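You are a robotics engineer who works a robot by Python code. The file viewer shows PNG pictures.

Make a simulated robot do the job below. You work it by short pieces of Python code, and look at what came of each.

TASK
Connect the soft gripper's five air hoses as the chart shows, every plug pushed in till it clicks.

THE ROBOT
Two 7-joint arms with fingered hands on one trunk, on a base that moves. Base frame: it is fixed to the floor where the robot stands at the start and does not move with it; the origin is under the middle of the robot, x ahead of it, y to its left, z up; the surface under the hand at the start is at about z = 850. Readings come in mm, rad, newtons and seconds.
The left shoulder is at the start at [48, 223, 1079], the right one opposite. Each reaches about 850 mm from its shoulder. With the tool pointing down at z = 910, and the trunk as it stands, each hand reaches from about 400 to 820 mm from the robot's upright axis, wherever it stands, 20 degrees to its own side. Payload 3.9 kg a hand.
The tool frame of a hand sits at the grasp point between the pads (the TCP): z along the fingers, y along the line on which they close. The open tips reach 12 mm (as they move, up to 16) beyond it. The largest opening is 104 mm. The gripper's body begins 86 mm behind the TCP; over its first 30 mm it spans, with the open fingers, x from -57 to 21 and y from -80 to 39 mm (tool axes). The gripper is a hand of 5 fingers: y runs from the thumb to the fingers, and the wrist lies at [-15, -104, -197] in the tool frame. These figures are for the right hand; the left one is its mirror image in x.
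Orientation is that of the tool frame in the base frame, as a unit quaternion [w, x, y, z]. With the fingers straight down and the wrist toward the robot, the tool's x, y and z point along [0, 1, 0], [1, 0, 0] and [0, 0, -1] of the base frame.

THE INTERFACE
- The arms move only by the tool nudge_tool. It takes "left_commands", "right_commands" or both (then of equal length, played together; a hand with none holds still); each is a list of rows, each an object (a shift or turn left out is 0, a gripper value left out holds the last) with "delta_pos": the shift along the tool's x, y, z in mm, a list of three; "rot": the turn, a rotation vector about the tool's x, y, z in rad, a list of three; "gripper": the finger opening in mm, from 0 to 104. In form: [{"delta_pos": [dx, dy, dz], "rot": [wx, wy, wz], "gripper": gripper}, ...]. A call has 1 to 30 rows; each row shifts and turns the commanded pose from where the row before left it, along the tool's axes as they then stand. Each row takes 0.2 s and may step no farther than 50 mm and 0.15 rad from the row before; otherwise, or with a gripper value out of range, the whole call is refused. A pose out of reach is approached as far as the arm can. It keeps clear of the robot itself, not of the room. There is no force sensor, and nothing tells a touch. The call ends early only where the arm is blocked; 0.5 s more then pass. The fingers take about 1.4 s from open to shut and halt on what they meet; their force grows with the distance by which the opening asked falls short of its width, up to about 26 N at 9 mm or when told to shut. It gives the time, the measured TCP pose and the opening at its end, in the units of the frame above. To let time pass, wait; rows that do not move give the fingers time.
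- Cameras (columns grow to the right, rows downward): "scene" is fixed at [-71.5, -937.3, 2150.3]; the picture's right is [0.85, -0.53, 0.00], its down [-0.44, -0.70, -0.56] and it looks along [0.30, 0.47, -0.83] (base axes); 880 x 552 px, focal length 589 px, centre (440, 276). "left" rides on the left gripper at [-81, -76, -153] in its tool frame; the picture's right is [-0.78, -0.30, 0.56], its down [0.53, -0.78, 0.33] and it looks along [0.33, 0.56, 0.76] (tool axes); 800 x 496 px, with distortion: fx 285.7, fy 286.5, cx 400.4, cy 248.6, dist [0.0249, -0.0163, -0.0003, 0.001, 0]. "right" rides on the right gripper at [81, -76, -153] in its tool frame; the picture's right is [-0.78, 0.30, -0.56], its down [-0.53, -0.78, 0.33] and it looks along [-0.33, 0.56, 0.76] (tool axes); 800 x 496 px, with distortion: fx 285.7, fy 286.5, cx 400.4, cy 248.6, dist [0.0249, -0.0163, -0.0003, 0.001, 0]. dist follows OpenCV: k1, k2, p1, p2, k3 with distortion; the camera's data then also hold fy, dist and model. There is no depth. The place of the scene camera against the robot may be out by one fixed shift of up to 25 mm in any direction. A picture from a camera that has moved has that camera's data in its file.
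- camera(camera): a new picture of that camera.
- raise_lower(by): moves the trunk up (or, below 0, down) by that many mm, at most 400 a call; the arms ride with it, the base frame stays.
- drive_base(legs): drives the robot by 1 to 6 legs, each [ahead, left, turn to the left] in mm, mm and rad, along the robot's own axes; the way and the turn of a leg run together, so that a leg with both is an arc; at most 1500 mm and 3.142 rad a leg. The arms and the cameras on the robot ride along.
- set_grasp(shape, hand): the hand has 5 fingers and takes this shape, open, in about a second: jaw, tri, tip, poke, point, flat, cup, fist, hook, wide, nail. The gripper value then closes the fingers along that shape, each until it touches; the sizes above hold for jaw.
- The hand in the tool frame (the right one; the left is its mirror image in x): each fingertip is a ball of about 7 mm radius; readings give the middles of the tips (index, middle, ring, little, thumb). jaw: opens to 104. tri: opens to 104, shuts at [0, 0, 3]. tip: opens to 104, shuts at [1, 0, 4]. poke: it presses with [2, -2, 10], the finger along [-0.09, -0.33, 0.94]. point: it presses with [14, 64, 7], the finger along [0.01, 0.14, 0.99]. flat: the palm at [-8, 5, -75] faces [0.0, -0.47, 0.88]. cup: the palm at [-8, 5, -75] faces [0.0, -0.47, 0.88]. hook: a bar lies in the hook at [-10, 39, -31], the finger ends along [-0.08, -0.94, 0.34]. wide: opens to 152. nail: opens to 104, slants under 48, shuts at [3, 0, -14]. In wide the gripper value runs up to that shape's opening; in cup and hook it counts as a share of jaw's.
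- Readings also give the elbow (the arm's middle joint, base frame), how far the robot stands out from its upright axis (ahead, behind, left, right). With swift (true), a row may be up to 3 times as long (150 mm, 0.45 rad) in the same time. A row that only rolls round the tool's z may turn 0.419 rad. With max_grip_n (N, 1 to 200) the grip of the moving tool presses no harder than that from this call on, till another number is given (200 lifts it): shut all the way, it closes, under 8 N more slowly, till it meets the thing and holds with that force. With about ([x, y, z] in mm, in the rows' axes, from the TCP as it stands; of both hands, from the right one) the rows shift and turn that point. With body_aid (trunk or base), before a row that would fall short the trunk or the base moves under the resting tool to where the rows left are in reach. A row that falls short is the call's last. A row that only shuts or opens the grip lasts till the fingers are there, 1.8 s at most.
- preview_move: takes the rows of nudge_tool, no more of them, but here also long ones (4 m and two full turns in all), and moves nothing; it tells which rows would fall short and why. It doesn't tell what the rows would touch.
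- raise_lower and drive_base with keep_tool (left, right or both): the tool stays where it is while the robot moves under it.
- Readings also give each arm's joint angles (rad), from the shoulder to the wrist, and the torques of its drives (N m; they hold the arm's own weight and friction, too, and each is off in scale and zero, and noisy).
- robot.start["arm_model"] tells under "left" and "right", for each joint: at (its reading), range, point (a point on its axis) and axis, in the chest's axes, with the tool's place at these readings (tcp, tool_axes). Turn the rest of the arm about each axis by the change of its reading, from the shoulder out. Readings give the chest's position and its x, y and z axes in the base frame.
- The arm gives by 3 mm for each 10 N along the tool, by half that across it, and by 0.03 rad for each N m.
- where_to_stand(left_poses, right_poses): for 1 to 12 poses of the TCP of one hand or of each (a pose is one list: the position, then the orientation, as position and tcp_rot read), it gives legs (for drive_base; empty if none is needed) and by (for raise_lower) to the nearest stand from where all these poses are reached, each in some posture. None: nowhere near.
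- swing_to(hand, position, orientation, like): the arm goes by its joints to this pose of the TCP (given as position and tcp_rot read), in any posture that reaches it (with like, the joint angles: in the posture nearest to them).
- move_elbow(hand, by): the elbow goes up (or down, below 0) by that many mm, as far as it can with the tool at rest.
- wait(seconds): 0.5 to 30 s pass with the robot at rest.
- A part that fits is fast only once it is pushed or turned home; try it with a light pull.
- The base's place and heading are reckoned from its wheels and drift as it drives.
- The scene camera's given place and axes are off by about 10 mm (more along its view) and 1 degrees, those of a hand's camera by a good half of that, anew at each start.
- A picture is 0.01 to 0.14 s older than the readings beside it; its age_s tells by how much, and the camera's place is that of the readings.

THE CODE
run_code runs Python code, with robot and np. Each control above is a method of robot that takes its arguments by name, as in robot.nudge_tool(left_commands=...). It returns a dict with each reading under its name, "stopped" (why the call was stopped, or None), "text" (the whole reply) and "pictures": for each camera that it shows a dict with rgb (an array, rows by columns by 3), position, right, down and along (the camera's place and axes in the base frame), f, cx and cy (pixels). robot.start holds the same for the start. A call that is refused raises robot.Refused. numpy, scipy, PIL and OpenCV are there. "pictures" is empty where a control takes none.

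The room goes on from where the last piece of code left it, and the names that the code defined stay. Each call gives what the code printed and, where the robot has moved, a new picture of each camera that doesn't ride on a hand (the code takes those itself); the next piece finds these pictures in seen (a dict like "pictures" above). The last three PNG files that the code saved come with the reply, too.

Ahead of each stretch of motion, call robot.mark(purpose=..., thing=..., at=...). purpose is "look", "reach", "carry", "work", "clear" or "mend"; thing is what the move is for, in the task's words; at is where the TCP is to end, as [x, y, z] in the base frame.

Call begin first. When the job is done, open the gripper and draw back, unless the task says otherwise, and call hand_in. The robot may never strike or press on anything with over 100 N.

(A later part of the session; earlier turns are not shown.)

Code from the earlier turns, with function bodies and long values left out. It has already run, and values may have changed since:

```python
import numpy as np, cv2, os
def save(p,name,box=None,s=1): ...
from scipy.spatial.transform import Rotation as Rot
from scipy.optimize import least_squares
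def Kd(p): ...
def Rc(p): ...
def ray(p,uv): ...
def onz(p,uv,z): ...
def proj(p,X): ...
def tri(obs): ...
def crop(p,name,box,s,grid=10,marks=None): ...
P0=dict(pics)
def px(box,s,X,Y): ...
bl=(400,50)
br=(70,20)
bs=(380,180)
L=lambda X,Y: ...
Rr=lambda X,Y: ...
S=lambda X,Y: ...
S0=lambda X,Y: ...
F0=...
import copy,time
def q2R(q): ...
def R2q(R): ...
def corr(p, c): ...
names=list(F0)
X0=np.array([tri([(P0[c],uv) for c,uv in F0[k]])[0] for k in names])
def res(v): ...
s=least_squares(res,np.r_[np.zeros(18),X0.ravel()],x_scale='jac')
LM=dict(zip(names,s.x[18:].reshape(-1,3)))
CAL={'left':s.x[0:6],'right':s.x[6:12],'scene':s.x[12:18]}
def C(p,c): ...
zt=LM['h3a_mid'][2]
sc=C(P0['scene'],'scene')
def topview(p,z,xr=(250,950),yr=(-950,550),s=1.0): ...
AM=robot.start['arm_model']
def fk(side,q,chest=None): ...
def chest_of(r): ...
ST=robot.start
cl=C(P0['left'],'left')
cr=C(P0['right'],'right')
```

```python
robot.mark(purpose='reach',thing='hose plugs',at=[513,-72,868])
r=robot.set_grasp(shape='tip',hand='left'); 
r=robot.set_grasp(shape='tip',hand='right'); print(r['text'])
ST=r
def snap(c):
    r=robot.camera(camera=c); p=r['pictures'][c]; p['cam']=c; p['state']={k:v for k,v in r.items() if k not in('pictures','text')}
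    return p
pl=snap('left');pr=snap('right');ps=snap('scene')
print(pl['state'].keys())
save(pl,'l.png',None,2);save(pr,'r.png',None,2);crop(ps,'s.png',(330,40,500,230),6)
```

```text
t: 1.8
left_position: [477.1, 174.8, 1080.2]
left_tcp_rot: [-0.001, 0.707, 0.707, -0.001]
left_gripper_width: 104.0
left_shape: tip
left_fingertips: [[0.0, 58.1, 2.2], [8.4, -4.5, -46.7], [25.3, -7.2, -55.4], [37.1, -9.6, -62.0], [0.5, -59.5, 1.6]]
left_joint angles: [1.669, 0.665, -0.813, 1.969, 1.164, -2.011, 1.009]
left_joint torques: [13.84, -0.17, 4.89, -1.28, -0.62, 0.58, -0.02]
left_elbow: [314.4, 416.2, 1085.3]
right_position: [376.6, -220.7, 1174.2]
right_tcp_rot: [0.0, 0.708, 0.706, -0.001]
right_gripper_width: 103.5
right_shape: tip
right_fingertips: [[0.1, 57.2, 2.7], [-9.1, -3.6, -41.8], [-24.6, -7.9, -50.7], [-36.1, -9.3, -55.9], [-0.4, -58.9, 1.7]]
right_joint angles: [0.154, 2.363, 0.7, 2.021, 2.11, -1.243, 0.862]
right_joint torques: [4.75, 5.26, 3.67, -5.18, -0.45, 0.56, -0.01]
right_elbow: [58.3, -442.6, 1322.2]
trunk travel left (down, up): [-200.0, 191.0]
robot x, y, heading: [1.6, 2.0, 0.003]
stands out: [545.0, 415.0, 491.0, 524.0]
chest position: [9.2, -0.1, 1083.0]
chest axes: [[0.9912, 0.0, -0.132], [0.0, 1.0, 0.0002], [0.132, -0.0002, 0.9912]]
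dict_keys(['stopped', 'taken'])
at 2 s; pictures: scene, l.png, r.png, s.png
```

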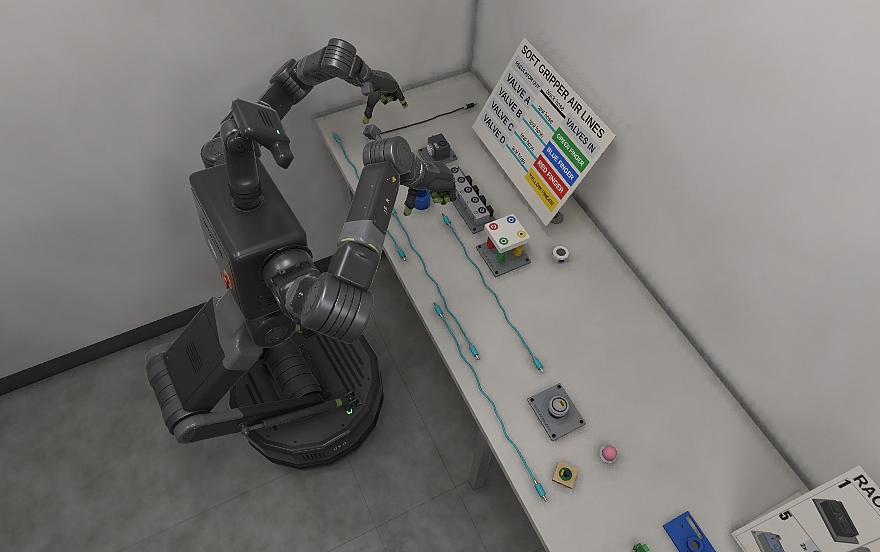

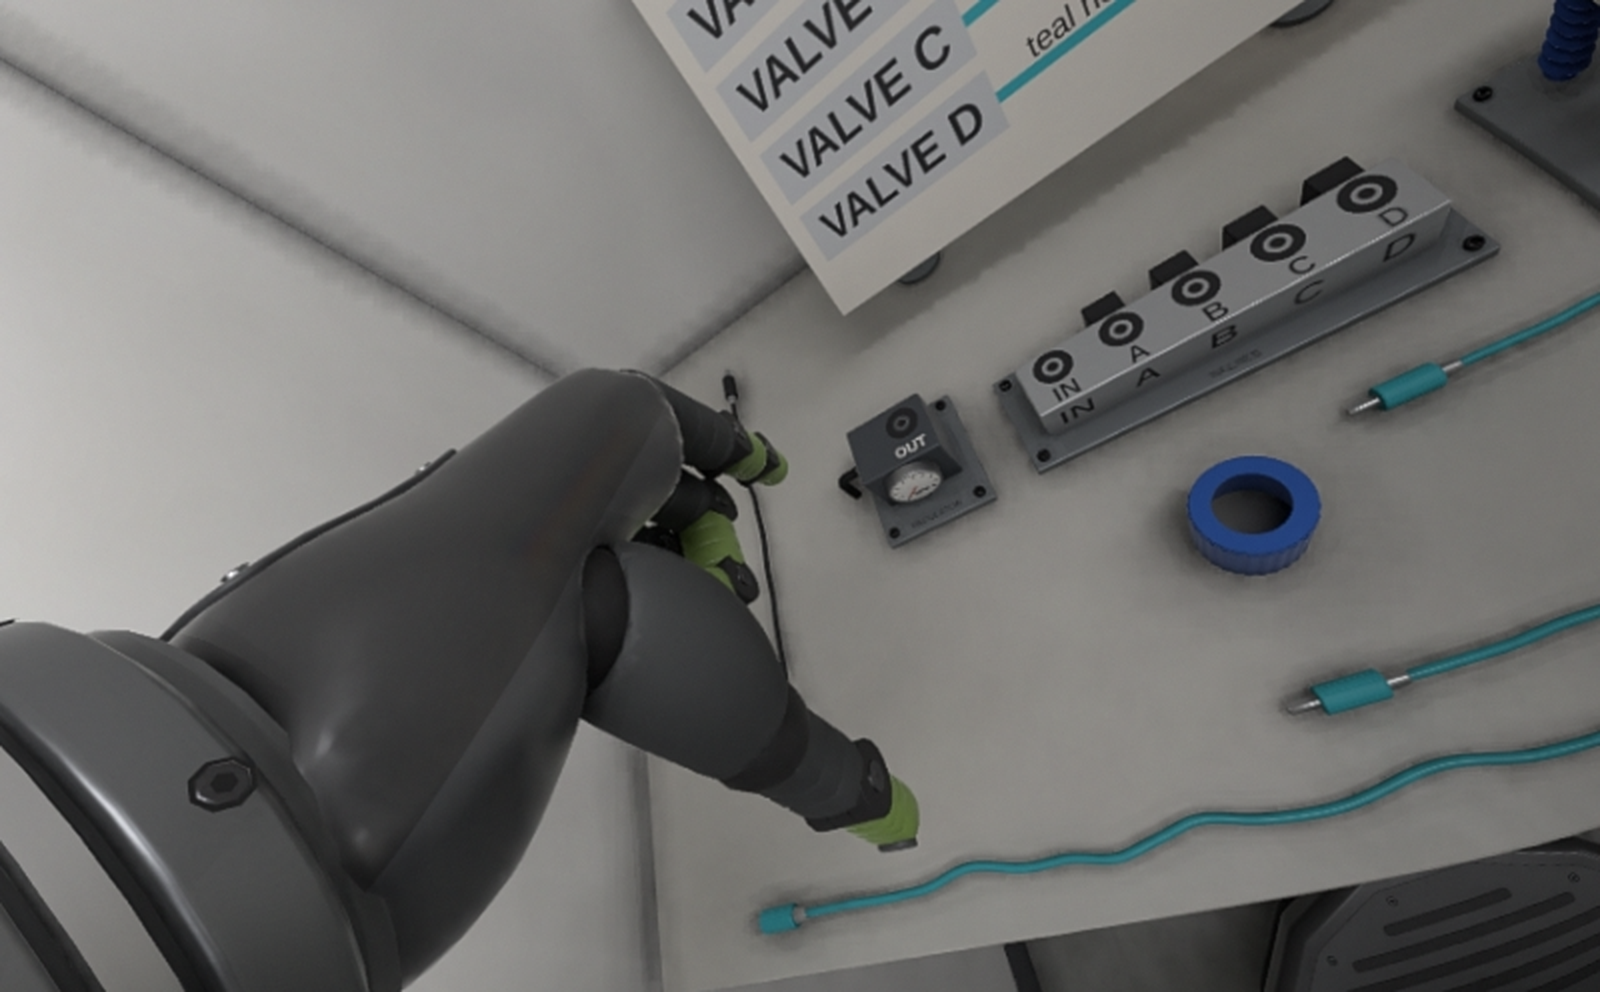

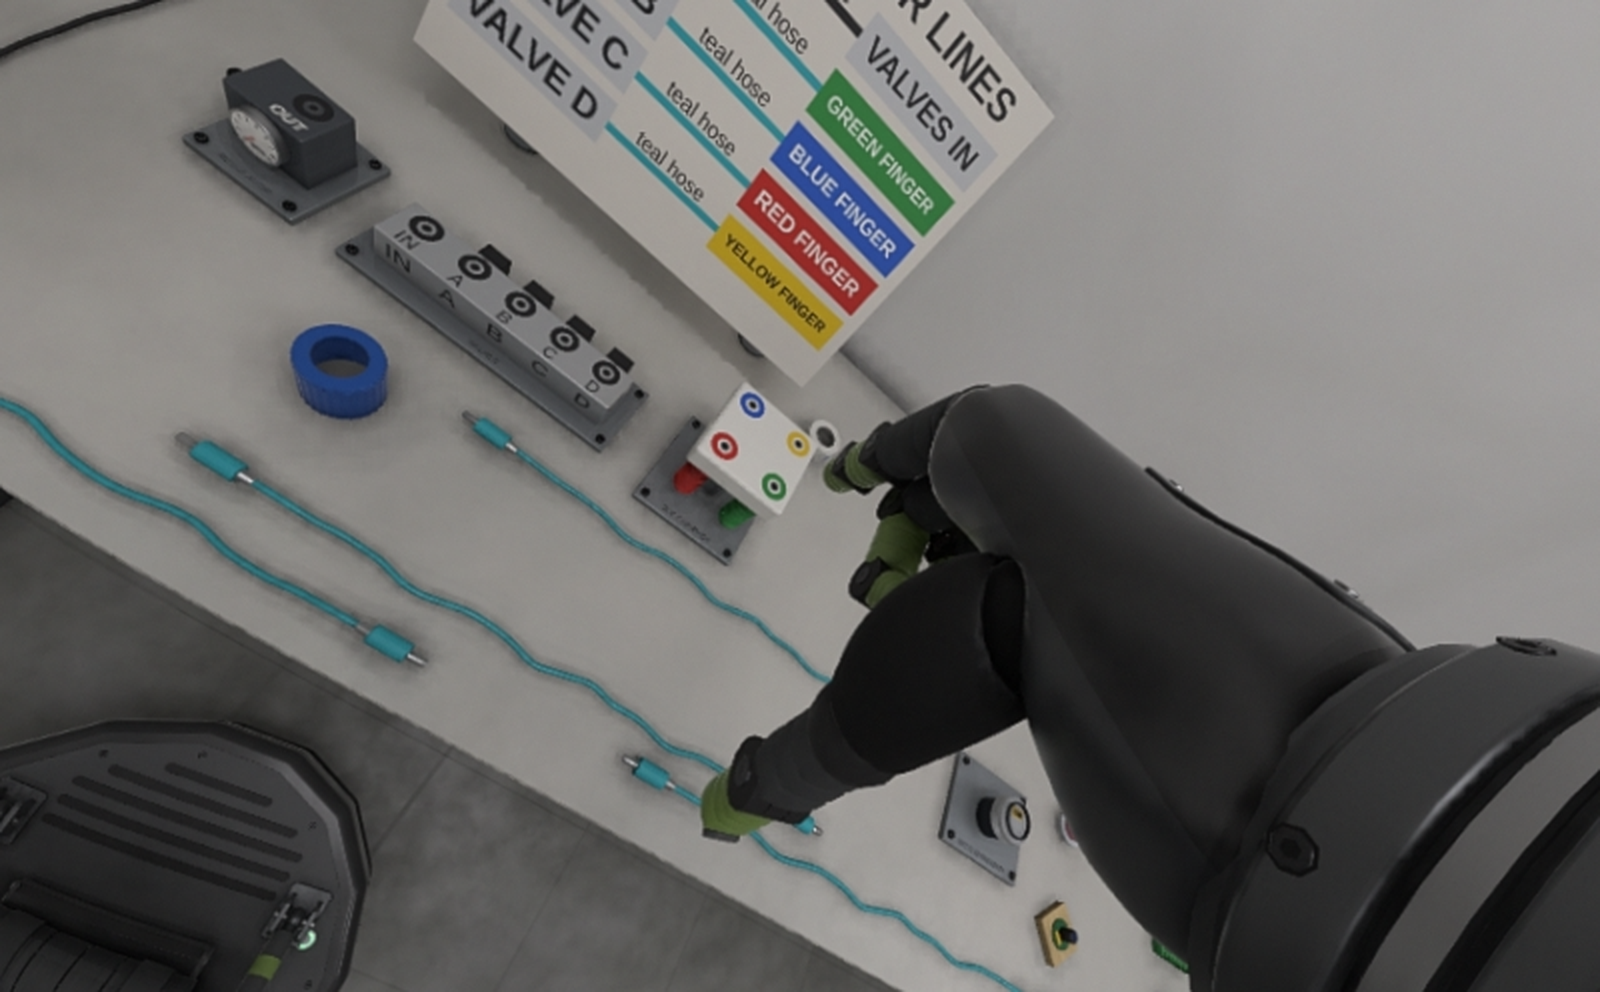

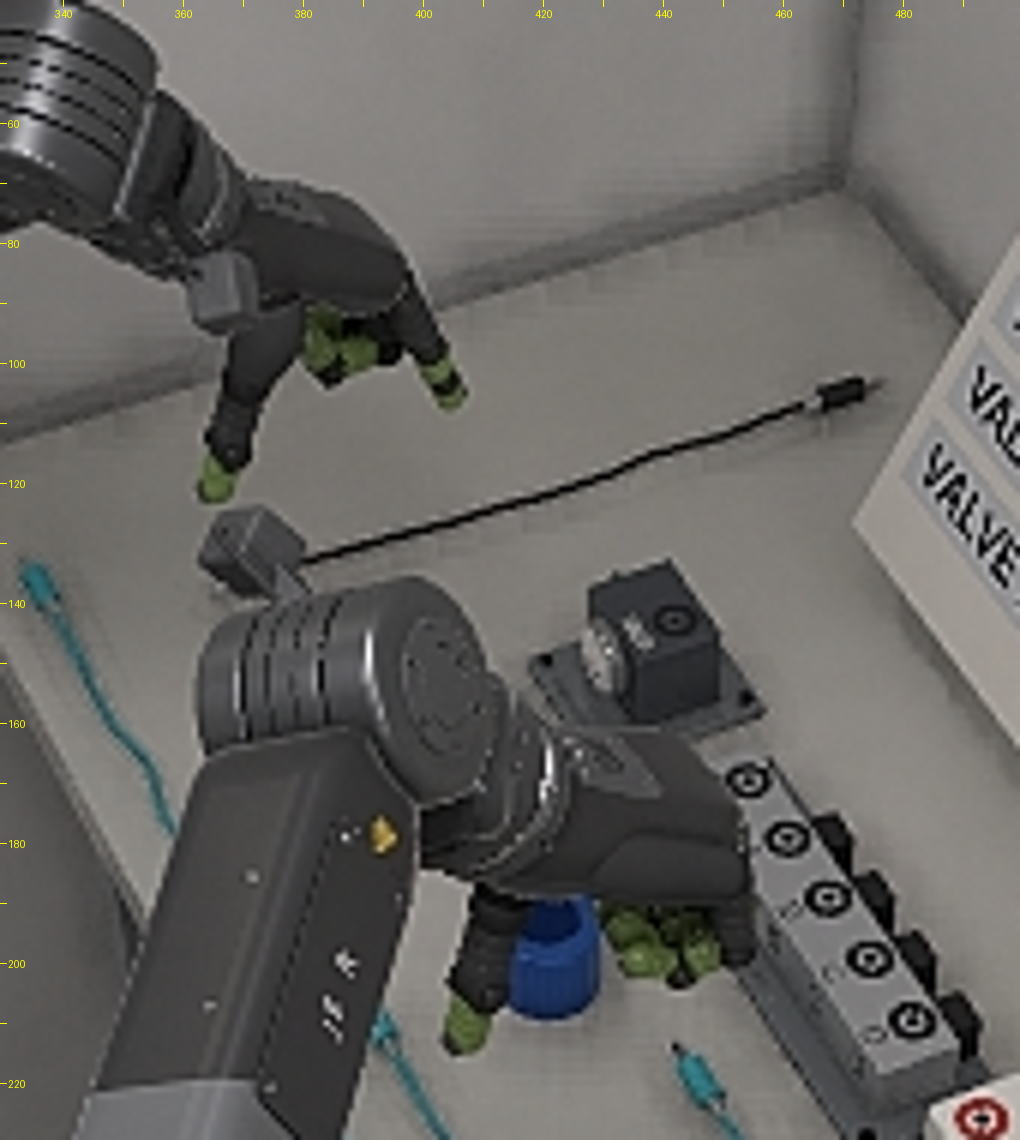

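```python
SX={'right':1.,'left':-1.}
d2r=np.pi/180
def atool(side,phi): # pin direction in tool frame (toward little finger), phi = tilt from vertical at pick
    return np.array([-SX[side]*np.cos(phi*d2r),0,np.sin(phi*d2r)])
def dtool(side,phi): return np.array([SX[side]*np.sin(phi*d2r),0,np.cos(phi*d2r)])
def frameR(a_t,d_t,a_w,d_w):
    def B(a,d):
        a=np.array(a,float);a/=np.linalg.norm(a); d=np.array(d,float);d=d-a*(a@d);d/=np.linalg.norm(d); return np.array([a,d,np.cross(a,d)]).T
    return B(a_w,d_w)@B(a_t,d_t).T
def hz(deg): return np.array([np.cos(deg*d2r),np.sin(deg*d2r),0])
DN=np.array([0,0,-1.])
def Rpick(side,psi,phi=50): return frameR(atool(side,phi),dtool(side,phi),hz(psi),DN)
def Rins(side,chi,phi=50): return frameR(atool(side,phi),dtool(side,phi),DN,hz(chi))
def fkfast(side,q):
    m=AMn[side]; R=np.eye(3);t=np.zeros(3);pts=np.zeros((7,3));axs=np.zeros((7,3))
    for i in range(7):
        a=m['axis'][i];p=m['point'][i]
        pts[i]=R@p+t;axs[i]=R@a
        th=q[i]-m['at'][i];K=m['K'][i]
        Ri=np.eye(3)+np.sin(th)*K+(1-np.cos(th))*m['K2'][i]
        t=t+R@(p-Ri@p);R=R@Ri
    return R@m['tcp']+t,R@m['Rt'],pts,axs
AMn={}
for sd in AM:
    m=AM[sd];ax=np.array(m['axis']);ax/=np.linalg.norm(ax,axis=1)[:,None]
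    Ks=[np.array([[0,-a[2],a[1]],[a[2],0,-a[0]],[-a[1],a[0],0]]) for a in ax]
    U,_,Vt=np.linalg.svd(np.array(m['tool_axes']).T)
    AMn[sd]=dict(axis=ax,point=np.array(m['point']),at=np.array(m['at']),K=Ks,K2=[k@k for k in Ks],tcp=np.array(m['tcp']),Rt=U@Vt,lo=np.array(m['range'])[:,0],hi=np.array(m['range'])[:,1])
def ik(side,pos,R,chest,q0,it=60,center=0.1):
    cp,cR=chest; p=cR.T@(np.array(pos)-cp); Rg=cR.T@R; m=AMn[side]; q=np.array(q0,float)
    mid=(m['lo']+m['hi'])/2;hw=(m['hi']-m['lo'])/2
    for k in range(it):
        t,Rt,pts,axs=fkfast(side,q)
        e=np.r_[(p-t)/300,Rot.from_matrix(Rg@Rt.T).as_rotvec()]
        J=np.vstack([np.cross(axs,t-pts).T/300,axs.T])
        Ji=J.T@np.linalg.inv(J@J.T+1e-3*np.eye(6))
        u=(q-mid)/hw
        g=-center*u**5/hw*3 if k<it-8 else np.zeros(7)
        dq=Ji@e+(np.eye(7)-Ji@J)@g
        n=np.abs(dq).max()
        if n>0.3: dq*=0.3/n
        q=np.clip(q+dq,m['lo'],m['hi'])
    t,Rt,pts,axs=fkfast(side,q)
    err=np.linalg.norm(p-t)+300*np.linalg.norm(Rot.from_matrix(Rg@Rt.T).as_rotvec())
    marg=np.minimum(q-m['lo'],m['hi']-q).min()
    return q,err,marg,cp+pts@cR.T
def chest_at(x,y,h=0,dz=0):
    cp,cR=chest_of(robot.start); Rz=Rot.from_euler('z',h).as_matrix()
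    return np.array([x,y,dz])+Rz@cp,Rz@cR
QL0=np.array([0.9,1.2,-0.3,1.7,1.2,-1.0,0.5]);
def best_ik(side,pos,R,chest,seeds=None):
    out=[]
    for q0 in seeds or ([QL0,ST['left_joint angles'],[0.3,2.0,-0.7,1.9,1.0,-1.2,0.]] if side=='left' else [ST['right_joint angles'],[0.9,1.2,0.3,1.7,1.9,-1.0,0.5]]):
        q,err,marg,pts=ik(side,pos,R,chest,q0)
        out.append((err>3,-marg,q,err,pts))
    out.sort(key=lambda o:o[:2]); o=out[0]
    return o[2],o[3],-o[1],o[4]
t0=time.time()
for st in [(0,0),(0,-200),(-80,-200),(-80,-350)]:
    ch=chest_at(*st); print('stand',st)
    for n,pos,R in [('h3a',(513,-72,868),Rpick('left',84)),('h4a',(343,-300,868),Rpick('left',84)),('h2a',(404,35,868),Rpick('left',84)),('D90',(600,-114,915),Rins('left',-90)),('D60',(600,-114,915),Rins('left',-60)),('A90',(613,8,915),Rins('left',-90)),('A60',(613,8,915),Rins('left',-60))]:
        q,err,marg,pts=best_ik('left',pos,R,ch); print(n,q.round(2),round(err,1),round(marg,2),pts[3].round(0),pts[5].round(0))
print(time.time()-t0)
```

```text
stand (0, 0)
h3a [ 1.71 -0.36 -1.84  1.14  0.84 -1.92  1.01] 0.0 0.04 [ 348.   89. 1076.] [ 394. -202. 1006.]
h4a [ 1.6  -0.4  -1.83  0.8   0.9  -2.01  1.2 ] 463.3 0.0 [ 340.   77. 1043.] [ 465. -191.  978.]
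h2a [ 2.11 -0.22 -2.11  1.88  1.35 -1.81  1.6 ] 0.0 0.18 [ 342.  136. 1195.] [ 285.  -95. 1006.]
D90 [ 1.33  0.22 -1.11  1.49  0.78 -1.05  1.4 ] 0.0 0.62 [353. 277. 969.] [ 496.   24. 1056.]
D60 [ 1.36  0.09 -1.22  1.56  0.39 -1.45  2.04] 0.0 0.49 [360. 234. 976.] [ 440.  -46. 1056.]
A90 [ 1.22  0.47 -0.93  1.6   0.95 -1.06  1.16] 0.0 0.87 [319. 358. 951.] [ 509.  146. 1056.]
A60 [ 1.25  0.39 -1.06  1.76  0.45 -1.4   1.87] 0.0 0.61 [331. 333. 953.] [ 453.   76. 1056.]
stand (0, -200)
h3a [ 1.99  0.16 -2.12  1.82  0.99 -1.75  1.27] 0.0 0.26 [ 364.   57. 1160.] [ 394. -202. 1006.]
h4a [ 1.93 -0.4  -1.92  1.51  1.35 -2.01  1.55] 101.4 0.0 [ 336. -122. 1138.] [ 287. -397. 1021.]
h2a [ 2.15  0.39 -2.32  2.37  0.95 -1.8   1.57] 0.0 0.14 [ 332.  135. 1198.] [ 285.  -95. 1006.]
D90 [ 1.15  0.66 -0.83  1.69  1.08 -1.06  1.03] 0.0 0.82 [283. 211. 948.] [ 496.   24. 1056.]
D60 [ 1.18  0.61 -0.97  1.9   0.54 -1.35  1.8 ] 0.0 0.61 [295. 196. 949.] [ 440.  -46. 1056.]
A90 [ 1.08  0.83 -0.68  1.56  1.36 -1.05  0.68] 0.0 0.96 [244. 257. 957.] [ 508.  146. 1056.]
A60 [ 1.06  0.86 -0.78  1.86  0.74 -1.16  1.56] 0.0 0.65 [237. 262. 956.] [ 453.   76. 1056.]
stand (-80, -200)
h3a [ 1.77  0.2  -1.89  1.51  0.73 -1.74  0.94] 0.0 0.27 [ 293.   70. 1095.] [ 394. -202. 1006.]
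h4a [ 1.82 -0.4  -1.91  1.31  1.1  -2.01  1.28] 54.5 0.0 [ 261. -122. 1106.] [ 256. -410. 1010.]
h2a [ 1.93  0.55 -2.08  2.11  0.75 -1.82  1.19] 0.0 0.18 [ 252.  178. 1133.] [ 285.  -95. 1006.]
D90 [ 1.26  0.48 -0.83  1.29  1.16 -1.01  0.78] 0.0 0.88 [242. 162. 963.] [ 495.   24. 1056.]
D60 [ 1.24  0.47 -0.93  1.55  0.56 -1.21  1.62] 0.0 0.8 [241. 158. 955.] [ 440.  -46. 1056.]
A90 [ 1.25  0.61 -0.71  1.12  1.37 -1.07  0.45] 0.0 0.94 [223. 201. 972.] [ 508.  146. 1056.]
A60 [ 1.18  0.68 -0.8   1.5   0.76 -1.08  1.37] 0.0 0.92 [204. 218. 959.] [ 453.   76. 1056.]
stand (-80, -350)
h3a [ 1.58  0.65 -1.64  1.73  0.45 -1.69  0.68] 0.0 0.32 [ 239.   56. 1045.] [ 394. -202. 1006.]
h4a [ 2.11 -0.16 -2.13  1.88  1.3  -1.79  1.56] 0.0 0.22 [ 267. -196. 1194.] [ 224. -430. 1006.]
h2a [ 1.37  1.12 -1.44  2.18  0.34 -1.69  0.61] 0.0 0.31 [ 121.  159. 1028.] [ 285.  -95. 1006.]
D90 [ 1.22  0.68 -0.68  1.16  1.41 -1.09  0.42] 0.0 0.92 [208.  69. 971.] [ 495.   24. 1056.]
D60 [ 1.15  0.75 -0.77  1.54  0.81 -1.07  1.34] 0.0 0.94 [186.  88. 960.] [ 440.  -46. 1056.]
A90 [ 1.35  0.68 -0.59  0.7   1.54 -1.23 -0.02] 0.0 0.66 [ 220.   70. 1004.] [ 508.  146. 1056.]
A60 [ 1.14  0.86 -0.67  1.3   1.07 -0.97  0.96] 0.0 1.04 [164. 114. 973.] [ 453.   76. 1056.]
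5.00576376914978
at 2 s; pictures: none, as the robot has not moved
```

```python
print('leg',onz(sc,(477,488),0).round(0), 'base edge',onz(sc,(384,390),250).round(0),onz(sc,(384,390),100).round(0))
print('left leg',onz(cl,(512,495),400).round(0),onz(cl,(508,472),800).round(0))
for sd,p,st in [('left',P0['left'],robot.start),('right',P0['right'],robot.start),('left',pl,ST),('right',pr,ST)]:
    R=q2R(st[sd+'_tcp_rot']);t=np.array(st[sd+'_position'])
    print(sd,(np.array(p['position'])-t)@R,p['position'],st[sd+'_position'],st[sd+'_tcp_rot']); print(Rc(p).T@R)
print(robot.camera(camera='left')['text'])
print(pl['state'])
```

```text
leg [ 349. -560.    0.] base edge [ 216. -169.  250.] [ 237. -108.  100.]
left leg [254. 416. 400.] [346. 255. 800.]
left [ -82.   -78.7 -153.1] [ 398.4   92.5 1233.3] [477.1, 174.5, 1080.2] [0.0, 0.707, 0.707, 0.0]
[[-0.776 -0.297  0.557]
 [ 0.535 -0.777  0.331]
 [ 0.335  0.555  0.762]]
right [  81.5  -75.3 -153.2] [ 301.3 -139.4 1327.3] [376.6, -220.9, 1174.1] [0.0, 0.707, 0.707, 0.0]
[[-0.777  0.297 -0.556]
 [-0.535 -0.777  0.331]
 [-0.334  0.554  0.763]]
left [ -82.     -79.033 -152.977] [ 398.5   92.8 1233.4] [477.1, 174.8, 1080.2] [-0.001, 0.707, 0.707, -0.001]
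[[-0.776 -0.295  0.558]
 [ 0.535 -0.777  0.333]
 [ 0.335  0.556  0.76 ]]
right [  81.17   -75.647 -153.308] [ 301.4 -139.1 1327.5] [376.6, -220.7, 1174.2] [0.0, 0.708, 0.706, -0.001]
[[-0.777  0.299 -0.555]
 [-0.536 -0.776  0.333]
 [-0.331  0.556  0.763]]
taken
{'stopped': None, 'taken': ''}
at 2 s; pictures: none, as the robot has not moved
```

```python
VIEWS=[]
def addview(p,cam,stand,state):
    p['cam']=cam;p['stand']=stand;p['state']=state;p['obs']={};p['id']=len(VIEWS);VIEWS.append(p);return p
def clean(r): return {k:v for k,v in r.items() if k not in('pictures','text')}
addview(P0['left'],'left',0,clean(robot.start));addview(P0['right'],'right',0,clean(robot.start));addview(ps,'scene',0,clean(ST))
STAND=0
def snap(c):
    r=robot.camera(camera=c); return addview(r['pictures'][c],c,STAND if c!='scene' else 0,clean(ST))
robot.mark(purpose='reach',thing='teal hose plug for valve D',at=[513,-72,868])
ST=robot.drive_base(legs=[[-80,-350,0]]); print(ST['text']); STAND=1
pl=snap('left');pr=snap('right')
save(pl,'l.png',None,2);save(pr,'r.png',None,2)
```

```text
t: 4.6
left_position: [401.1, -184.7, 1080.1]
left_tcp_rot: [-0.002, 0.706, 0.708, 0.0]
left_gripper_width: 104.0
left_shape: tip
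left_fingertips: [[0.0, 58.1, 2.2], [8.4, -4.5, -46.7], [25.3, -7.2, -55.4], [37.1, -9.6, -62.0], [0.5, -59.5, 1.6]]
left_joint angles: [1.669, 0.665, -0.813, 1.969, 1.164, -2.011, 1.009]
left_joint torques: [14.08, -0.31, 4.68, -1.24, -0.65, 0.56, -0.02]
left_elbow: [238.1, 55.3, 1079.0]
right_position: [301.2, -579.5, 1173.6]
right_tcp_rot: [-0.001, 0.707, 0.708, 0.0]
right_gripper_width: 104.4
right_shape: tip
right_fingertips: [[-0.3, 57.4, 1.8], [-8.8, -3.3, -46.2], [-24.5, -7.2, -55.1], [-37.1, -8.4, -62.0], [0.7, -59.6, 2.5]]
right_joint angles: [0.154, 2.361, 0.7, 2.019, 2.11, -1.243, 0.862]
right_joint torques: [4.95, 4.87, 3.79, -4.75, -0.43, 0.58, 0.0]
right_elbow: [-17.5, -806.5, 1320.2]
trunk travel left (down, up): [-200.0, 191.0]
robot x, y, heading: [-77.3, -356.8, 0.01]
stands out: [545.0, 415.0, 490.0, 524.0]
chest position: [-68.4, -360.5, 1083.0]
chest axes: [[0.9913, 0.0032, -0.1319], [-0.0032, 1.0, 0.0008], [0.1319, -0.0004, 0.9913]]
at 5 s; pictures: scene, l.png, r.png
```

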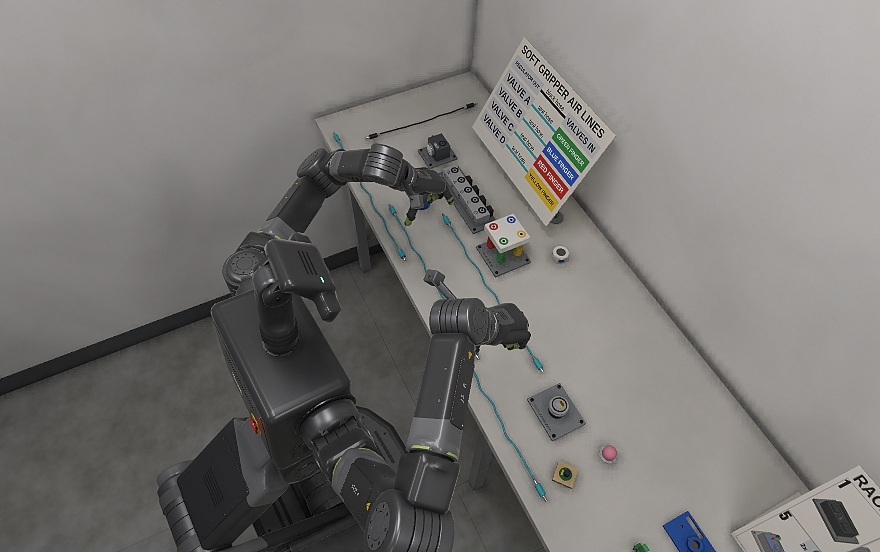

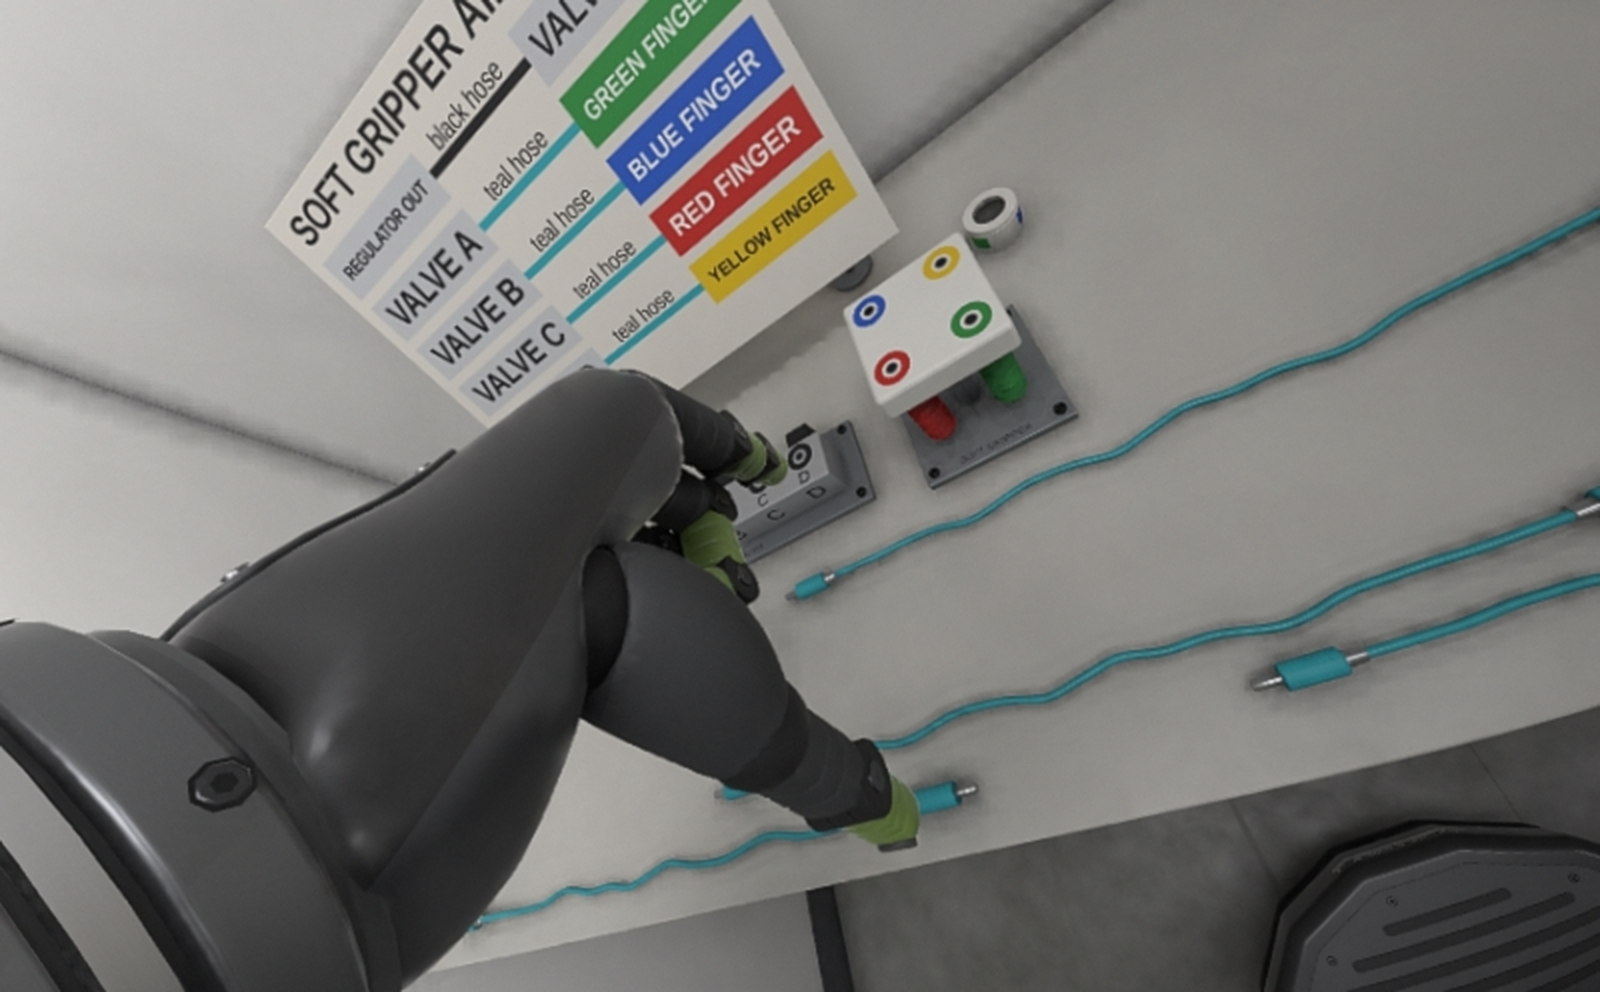

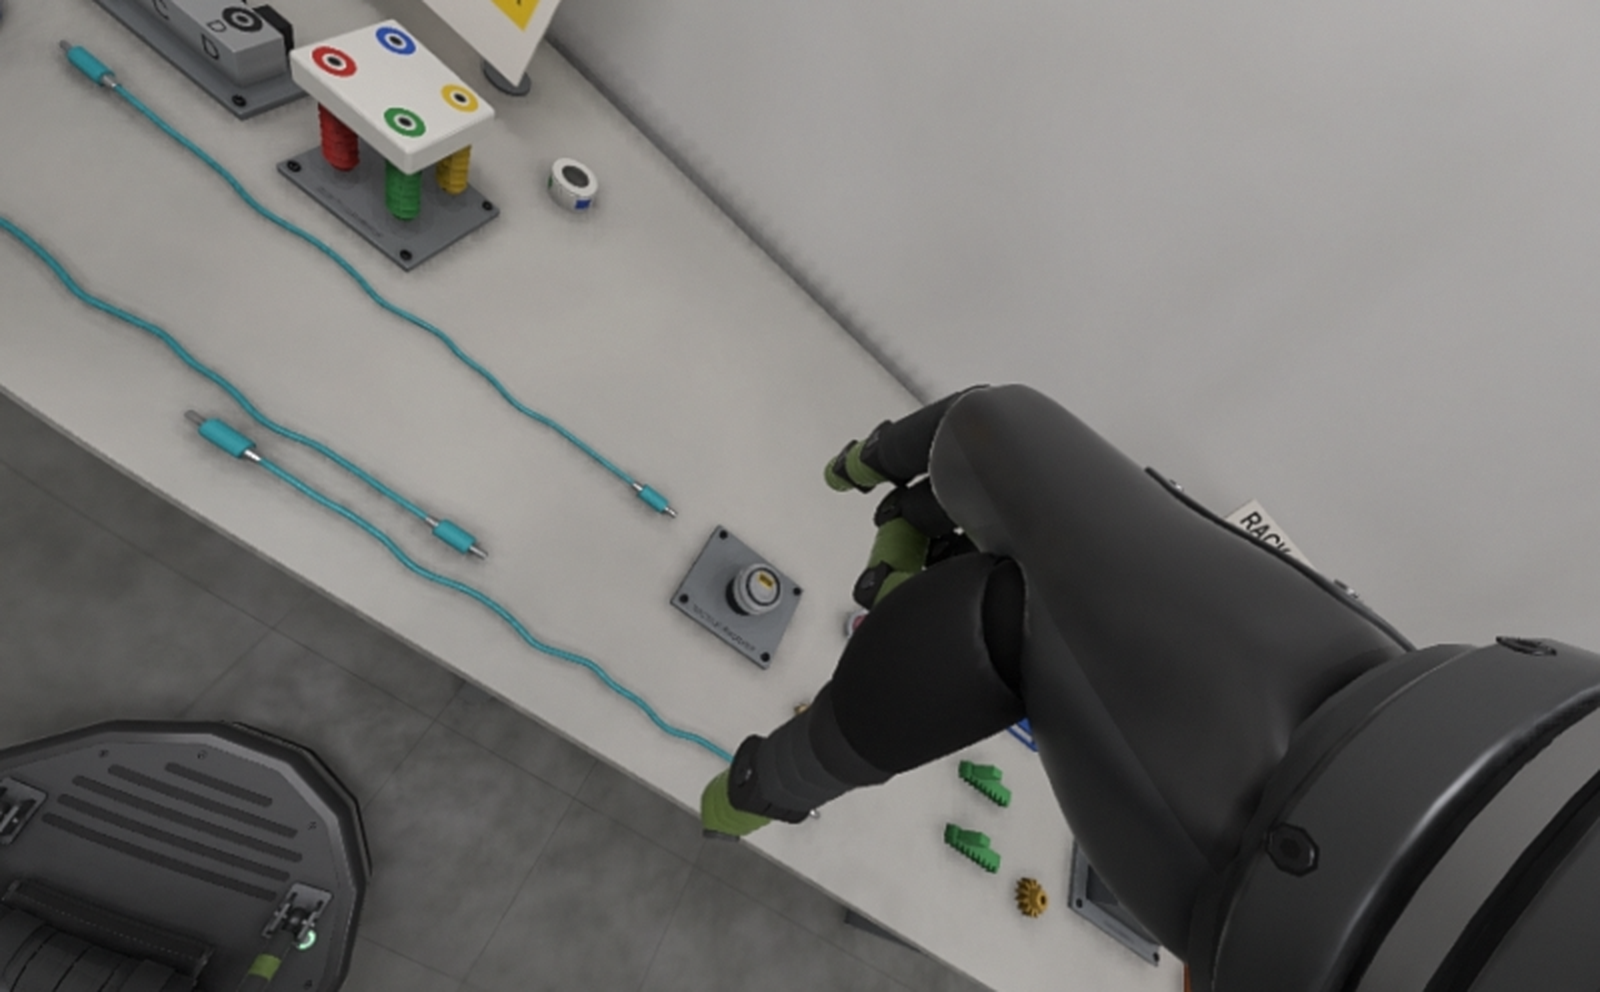

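```python
from scipy.optimize import minimize
from scipy.sparse import lil_matrix
SOCK=['OUT','IN','A','B','C','D','red','blue','yellow','green']
LM={k:v for k,v in LM.items() if not k.startswith('h')}
ex=(LM['green']-LM['red']);ex/=np.linalg.norm(ex); ef=np.cross([0,0,1.],ex)
zs=LM['vs_nl'][2]
LM['vs_fl']=onz(cl,px(bl,4,410,572),zs);LM['vs_fr']=onz(cr,px(br,4,997,708),zs)
LM['gs_fl']=onz(cr,px(br,4,1111,768),zs);LM['gs_fr']=onz(sc,px(bs,4,589,320),zs)
LM['ts_nl']=onz(sc,px(bs,4,608,879),zs);LM['ts_fl']=onz(sc,px(bs,4,716,826),zs);LM['ts_nr']=onz(sc,px(bs,4,695,1023),zs);LM['ts_fr']=onz(sc,px(bs,4,806,966),zs)
STT={0:np.zeros(3),1:np.zeros(3)}   # reported base frame -> world: dx,dy,dtheta about (500,-150)
PIV=np.array([500.,-150,0])
def standT(s):
    c,si=np.cos(s[2]),np.sin(s[2]);R=np.array([[c,-si,0],[si,c,0],[0,0,1.]]); return R,PIV-R@PIV+np.array([s[0],s[1],0])
def rv(w): return cv2.Rodrigues(np.array(w,float))[0]
def campose(p,cal=None,stt=None,e=None):
    cal=CAL[p['cam']] if cal is None else cal; stt=STT[p['stand']] if stt is None else stt
    e=p.get('e',np.zeros(6)) if e is None else e
    if 'R0' not in p: p['R0']=Rc(p)
    R=p['R0'];o=np.array(p['position'],float)+R@(cal[3:]+e[3:]);R=R@rv(cal[:3]+e[:3])
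    Rs,ts=standT(stt); return Rs@o+ts,Rs@R
def W(p):
    o,R=campose(p);q=dict(p);q['position']=o;q['right'],q['down'],q['along']=R.T;return q
def projf(p,o,R,X):
    K,d=Kd(p);Xc=(np.atleast_2d(X)-o)@R
    x=Xc[:,0]/Xc[:,2];y=Xc[:,1]/Xc[:,2];r2=x*x+y*y;k=1+d[0]*r2+d[1]*r2*r2
    return np.stack([K[0,0]*(x*k+2*d[2]*x*y+d[3]*(r2+2*x*x))+K[0,2],K[1,1]*(y*k+d[2]*(r2+2*y*y)+2*d[3]*x*y)+K[1,2]],1),Xc
def rays(q,uv):
    K,d=Kd(q); n=cv2.undistortPointsIter(np.array(uv,float).reshape(-1,1,2),K,d,None,None,(3,30,1e-7)).reshape(-1,2)
    v=np.c_[n,np.ones(len(n))]@Rc(q).T; return v/np.linalg.norm(v,axis=1)[:,None]
def detect(p,k,search=5.0):
    q=W(p);o=q['position'];R=Rc(q);X=LM[k]; sock=k in SOCK
    rm=12.8 if sock else 6.5
    th=np.linspace(0,6.28,16);rr=rm+search
    uv,Xc=projf(q,o,R,X+rr*np.c_[np.cos(th),np.sin(th),0*th])
    if (Xc[:,2]<20).any() or ((Xc[:,0]**2+Xc[:,1]**2)/Xc[:,2]**2>3.3).any() or o[2]<X[2]+15: return None
    H,Wd=p['rgb'].shape[:2]
    c=projf(q,o,R,X)[0][0]
    if not(6<c[0]<Wd-6 and 6<c[1]<H-6): return None
    u0,v0=np.maximum(np.floor(uv.min(0)).astype(int),0);u1,v1=np.minimum(np.ceil(uv.max(0)).astype(int),[Wd-1,H-1])
    U,V=np.meshgrid(np.arange(u0,u1+1),np.arange(v0,v1+1));I=p['rgb'][V,U].reshape(-1,3).astype(float)
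    v=rays(q,np.c_[U.ravel(),V.ravel()]);P=(o+v*((X[2]-o[2])/v[:,2])[:,None])[:,:2]
    mmpp=np.linalg.norm(X-o)/q['f']
    step=max(0.8,0.6*mmpp);kn=np.arange(0,rm+step,step)
    def cost(c,full=False):
        r=np.linalg.norm(P-c,axis=1);m=r<rm
        if m.sum()<12: return (1.,None) if full else 1.
        w=np.sqrt(np.clip((rm-r[m])/1.5,0,1))[:,None]
        A=np.clip(1-np.abs(r[m,None]-kn)/step,0,None)*w;Y=I[m]*w
        D=np.diff(np.eye(len(kn)),axis=0)*0.1
        co=np.linalg.solve(A.T@A+D.T@D+1e-6*np.eye(len(kn)),A.T@Y)
        mu=(Y*w).sum(0)/(w*w).sum()
        v_=((A@co-Y)**2).sum()/(((Y-mu*w)**2).sum()+m.sum()*3*9)+m.sum()*3*9/(((Y-mu*w)**2).sum()+m.sum()*3*9)
        return (v_,co) if full else v_
    g=np.arange(-search,search+.1,1.25);cs=[X[:2]+(a,b) for a in g for b in g]
    c0=min(cs,key=cost)
    s=minimize(cost,c0,method='Nelder-Mead',options=dict(xatol=0.02,fatol=1e-5,initial_simplex=[c0,c0+(.6,0),c0+(0,.6)]))
    f,co=cost(s.x,True)
    if co is None: return None
    g_=co.mean(1)
    if sock:
        gi=lambda r:np.interp(r,kn,g_)
        ok=gi(4.8)>gi(0.5)+3 and gi(4.8)>gi(8.8)+3
    else: ok=g_[0]<g_[-2]-10
    if not ok: return None
    return projf(q,o,R,np.r_[s.x,X[2]])[0][0],f,s.x-X[:2],(kn,g_)
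USED=set()  # sockets already filled
def detect_all(p,search=5.,thr=0.25,skip=(),verbose=True):
    p['obs']={};out=[]
    for k in LM:
        if k in skip or k in USED: continue
        d=detect(p,k,search)
        if d is None: continue
        if d[1]<(thr if k in SOCK else thr+0.1) and np.abs(d[2]).max()<search+1:
            p['obs'][k]=d[0]; out.append(f"{k}:{d[1]:.2f}({d[2][0]:.1f},{d[2][1]:.1f})")
    if verbose: print(p['id'],p['cam'],' '.join(out))
t0=time.time()
for p in VIEWS: detect_all(p,6.25)
print(time.time()-t0)
```

```text
0 left OUT:0.10(-0.2,-0.2) IN:0.03(-0.1,-0.1) A:0.03(-0.2,0.1) B:0.03(-0.2,-0.0) C:0.03(0.0,-0.0) D:0.03(-0.1,0.1) vs_nl:0.07(-0.0,0.0) vs_nr:0.13(-0.1,0.1) rs_nl:0.05(-0.2,0.2) rs_nr:0.07(-0.3,-0.1) rs_fr:0.13(-0.7,0.2) vs_fl:0.14(-0.4,-0.1) gs_fl:0.27(-0.1,0.2)
1 right OUT:0.12(-0.1,-0.3) IN:0.03(0.0,-0.6) A:0.05(-0.2,-0.4) B:0.04(-0.2,-0.5) C:0.03(-0.0,-0.5) D:0.04(-0.2,-0.5) red:0.04(-0.3,-0.5) blue:0.04(0.1,-0.4) yellow:0.04(-0.3,-0.5) green:0.04(-0.2,-0.6) vs_nl:0.11(0.2,-0.3) vs_nr:0.07(-0.1,-0.3) rs_nl:0.19(0.2,-0.4) rs_nr:0.11(-0.1,-0.5) rs_fr:0.15(-0.7,-0.5) gs_nl:0.05(-0.0,-0.7) gs_nr:0.06(0.1,-0.2) vs_fr:0.08(0.1,-0.4) gs_fl:0.13(-0.1,-0.7) gs_fr:0.02(0.8,-7.0) ts_nl:0.11(-0.3,1.5) ts_fl:0.20(-0.4,1.0) ts_nr:0.08(-0.5,2.7)
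2 scene OUT:0.08(-0.2,-0.4) IN:0.09(0.3,-1.0) A:0.05(-0.1,-0.7) B:0.06(0.1,-1.0) C:0.07(0.2,-1.1) D:0.09(-0.2,-1.2) red:0.13(0.4,-0.5) blue:0.06(0.3,-0.3) yellow:0.02(-0.2,-0.6) green:0.03(0.4,-0.5) vs_nr:0.05(0.0,-0.4) rs_nr:0.26(-0.3,4.9) rs_fr:0.15(-0.3,-0.2) gs_nl:0.12(0.3,-0.8) gs_nr:0.04(0.3,-0.6) vs_fr:0.23(-1.6,6.4) gs_fr:0.12(-0.6,-0.4) ts_nl:0.11(-0.0,-0.2) ts_fl:0.15(-0.3,-0.6) ts_nr:0.04(0.2,0.0) ts_fr:0.08(-0.4,-0.4)
3 left 
4 right 
4.518358469009399
at 5 s; pictures: none, as the robot has not moved
```

```python
del VIEWS[2]['obs']['rs_nr'],VIEWS[2]['obs']['vs_fr'],VIEWS[1]['obs']['gs_fr']
h=lambda X,Y:np.array([X/2-.25,Y/2-.25])
VIEWS[3]['obs']={'red':h(891,368),'blue':h(868,311),'yellow':h(940,262),'green':h(971,319)}
VIEWS[4]['obs']={'red':h(334,62),'blue':h(395,41),'yellow':h(460,98),'green':h(404,122)}
GROUPS=[['IN','A','B','C','D'],['red','blue','yellow','green'],[k for k in LM if k[1]=='s' and k[2]=='_']]
SIGP=np.r_[[0.0012]*3,[0.3]*3]
def bundle(views=None,verbose=True):
    global CAL
    views=[p for p in (views or VIEWS) if len(p['obs'])>=1]
    ks=list(LM);cams=['left','right','scene'];sts=[s for s in STT if s!=REF]
    nL=3*len(ks);oC=nL;oS=oC+18;oE=oS+3*len(sts)
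    x0=np.r_[np.array([LM[k] for k in ks]).ravel(),np.concatenate([CAL[c] for c in cams]),np.concatenate([STT[s] for s in sts]),np.concatenate([p.get('e',np.zeros(6)) for p in views])]
    dat=[]
    for p in views:
        idx=[ks.index(k) for k in p['obs']];uv=np.array(list(p['obs'].values()))
        sg=np.array([0.15 if k in SOCK else 0.3 for k in p['obs']])*(1.5 if p['cam']=='scene' else 1)
        dat.append((idx,uv,sg))
    def st_of(x,s): return STT[REF] if s==REF else x[oS+3*sts.index(s):oS+3*sts.index(s)+3]
    def vres(x,i):
        p=views[i];idx,uv,sg=dat[i];ci=oC+6*cams.index(p['cam'])
        o,R=campose(p,x[ci:ci+6],st_of(x,p['stand']),x[oE+6*i:oE+6*i+6])
        return ((projf(p,o,R,x[:nL].reshape(-1,3)[idx])[0]-uv)/sg[:,None]).ravel()
    def prior(x):
        X=x[:nL].reshape(-1,3);r=[]
        for j,c in enumerate(cams):
            cc=x[oC+6*j:oC+6*j+6]; r+=list(cc/(np.r_[[0.007]*3,[4]*3] if c!='scene' else np.r_[[0.015]*3,[25]*3]))
        for s in sts: r+=list(st_of(x,s)/[30,30,0.05])
        for g in GROUPS:
            z=X[[ks.index(k) for k in g],2];r+=list((z-z.mean())/0.1)
        V=X[[ks.index(k) for k in GROUPS[0]]];r+=list(np.diff(V,2,axis=0)[:,:2].ravel()/0.1)
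        r+=list(((X-x0[:nL].reshape(-1,3))/50).ravel())
        r+=list((x[oE:].reshape(-1,6)/SIGP).ravel())
        return np.array(r)
    x=x0.copy()
    eps=np.r_[np.full(nL,1e-3),np.tile([1e-6]*3+[1e-3]*3,3),np.tile([1e-3,1e-3,1e-6],len(sts)),np.tile([1e-6]*3+[1e-3]*3,len(views))]
    rp=prior(x);Jp=np.zeros((len(rp),len(x)))
    for j in range(oE):
        xx=x.copy();xx[j]+=eps[j];Jp[:,j]=(prior(xx)-rp)/eps[j]
    nE=len(x)-oE;Jp[-nE:,oE:]=np.diag(np.tile(1/SIGP,len(views)))
    for it in range(6):
        rp=prior(x);Hh=Jp.T@Jp;g=Jp.T@rp;tot=[]
        for i,p in enumerate(views):
            ci=oC+6*cams.index(p['cam'])
            cols=[3*a+b for a in dat[i][0] for b in range(3)]+list(range(ci,ci+6))+list(range(oE+6*i,oE+6*i+6))
            if p['stand']!=REF: cols+=list(range(oS+3*sts.index(p['stand']),oS+3*sts.index(p['stand'])+3))
            r=vres(x,i);J=np.zeros((len(r),len(cols)))
            for n,j in enumerate(cols):
                xx=x.copy();xx[j]+=eps[j];J[:,n]=(vres(xx,i)-r)/eps[j]
            n2=np.repeat(np.linalg.norm(r.reshape(-1,2),axis=1),2)
            w=1/(1+(n2/3)**2) if it>=2 else np.ones(len(r))
            Hh[np.ix_(cols,cols)]+=J.T@(J*w[:,None]);g[cols]+=J.T@(r*w);tot.append(r)
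        x=x-np.linalg.solve(Hh,g)
    sd=np.sqrt(np.diag(np.linalg.inv(Hh)))
    for i,k in enumerate(ks): LM[k]=x[3*i:3*i+3].copy()
    for j,c in enumerate(cams): CAL[c]=x[oC+6*j:oC+6*j+6].copy()
    for s in sts: STT[s]=st_of(x,s).copy()
    for i,p in enumerate(views): p['e']=x[oE+6*i:oE+6*i+6].copy()
    if verbose:
        for j,c in enumerate(cams): print(c,(CAL[c][:3]*1000).round(1),CAL[c][3:].round(2),'sd',(sd[oC+6*j:oC+6*j+3]*1000).round(1),sd[oC+6*j+3:oC+6*j+6].round(2))
        print({s:STT[s].round(4) for s in STT})
        for k in ['D','A','red','yellow','OUT','vs_nr']: print(k,LM[k].round(1),sd[3*ks.index(k):3*ks.index(k)+3].round(1),end='; ')
        print('\npitch',np.linalg.norm(LM['IN']-LM['D'])/4,np.linalg.norm(LM['red']-LM['green']),np.linalg.norm(LM['red']-LM['blue']))
        for i,p in list(enumerate(views))[-8:]:
            r=np.linalg.norm(vres(x,i).reshape(-1,2),axis=1)
            print(p['id'],p['cam'],len(r),'rms',np.sqrt((r**2).mean()).round(1),'bad',[k for k,v in zip(p['obs'],r) if v>4],'e',(p['e'][:3]*1000).round(1),p['e'][3:].round(2))
REF=0
bundle()
for p in VIEWS[3:]: detect_all(p,3.75)
bundle()
```

```text
Traceback (most recent call last):
  File "code12", line 6, in <module>
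    GROUPS=[['IN','A','B','C','D'],['red','blue','yellow','green'],[k for k in LM if k[1]=='s' and k[2]=='_']]
                                                                                     ~^^^
IndexError: string index out of range
at 5 s; pictures: none, as the robot has not moved
```

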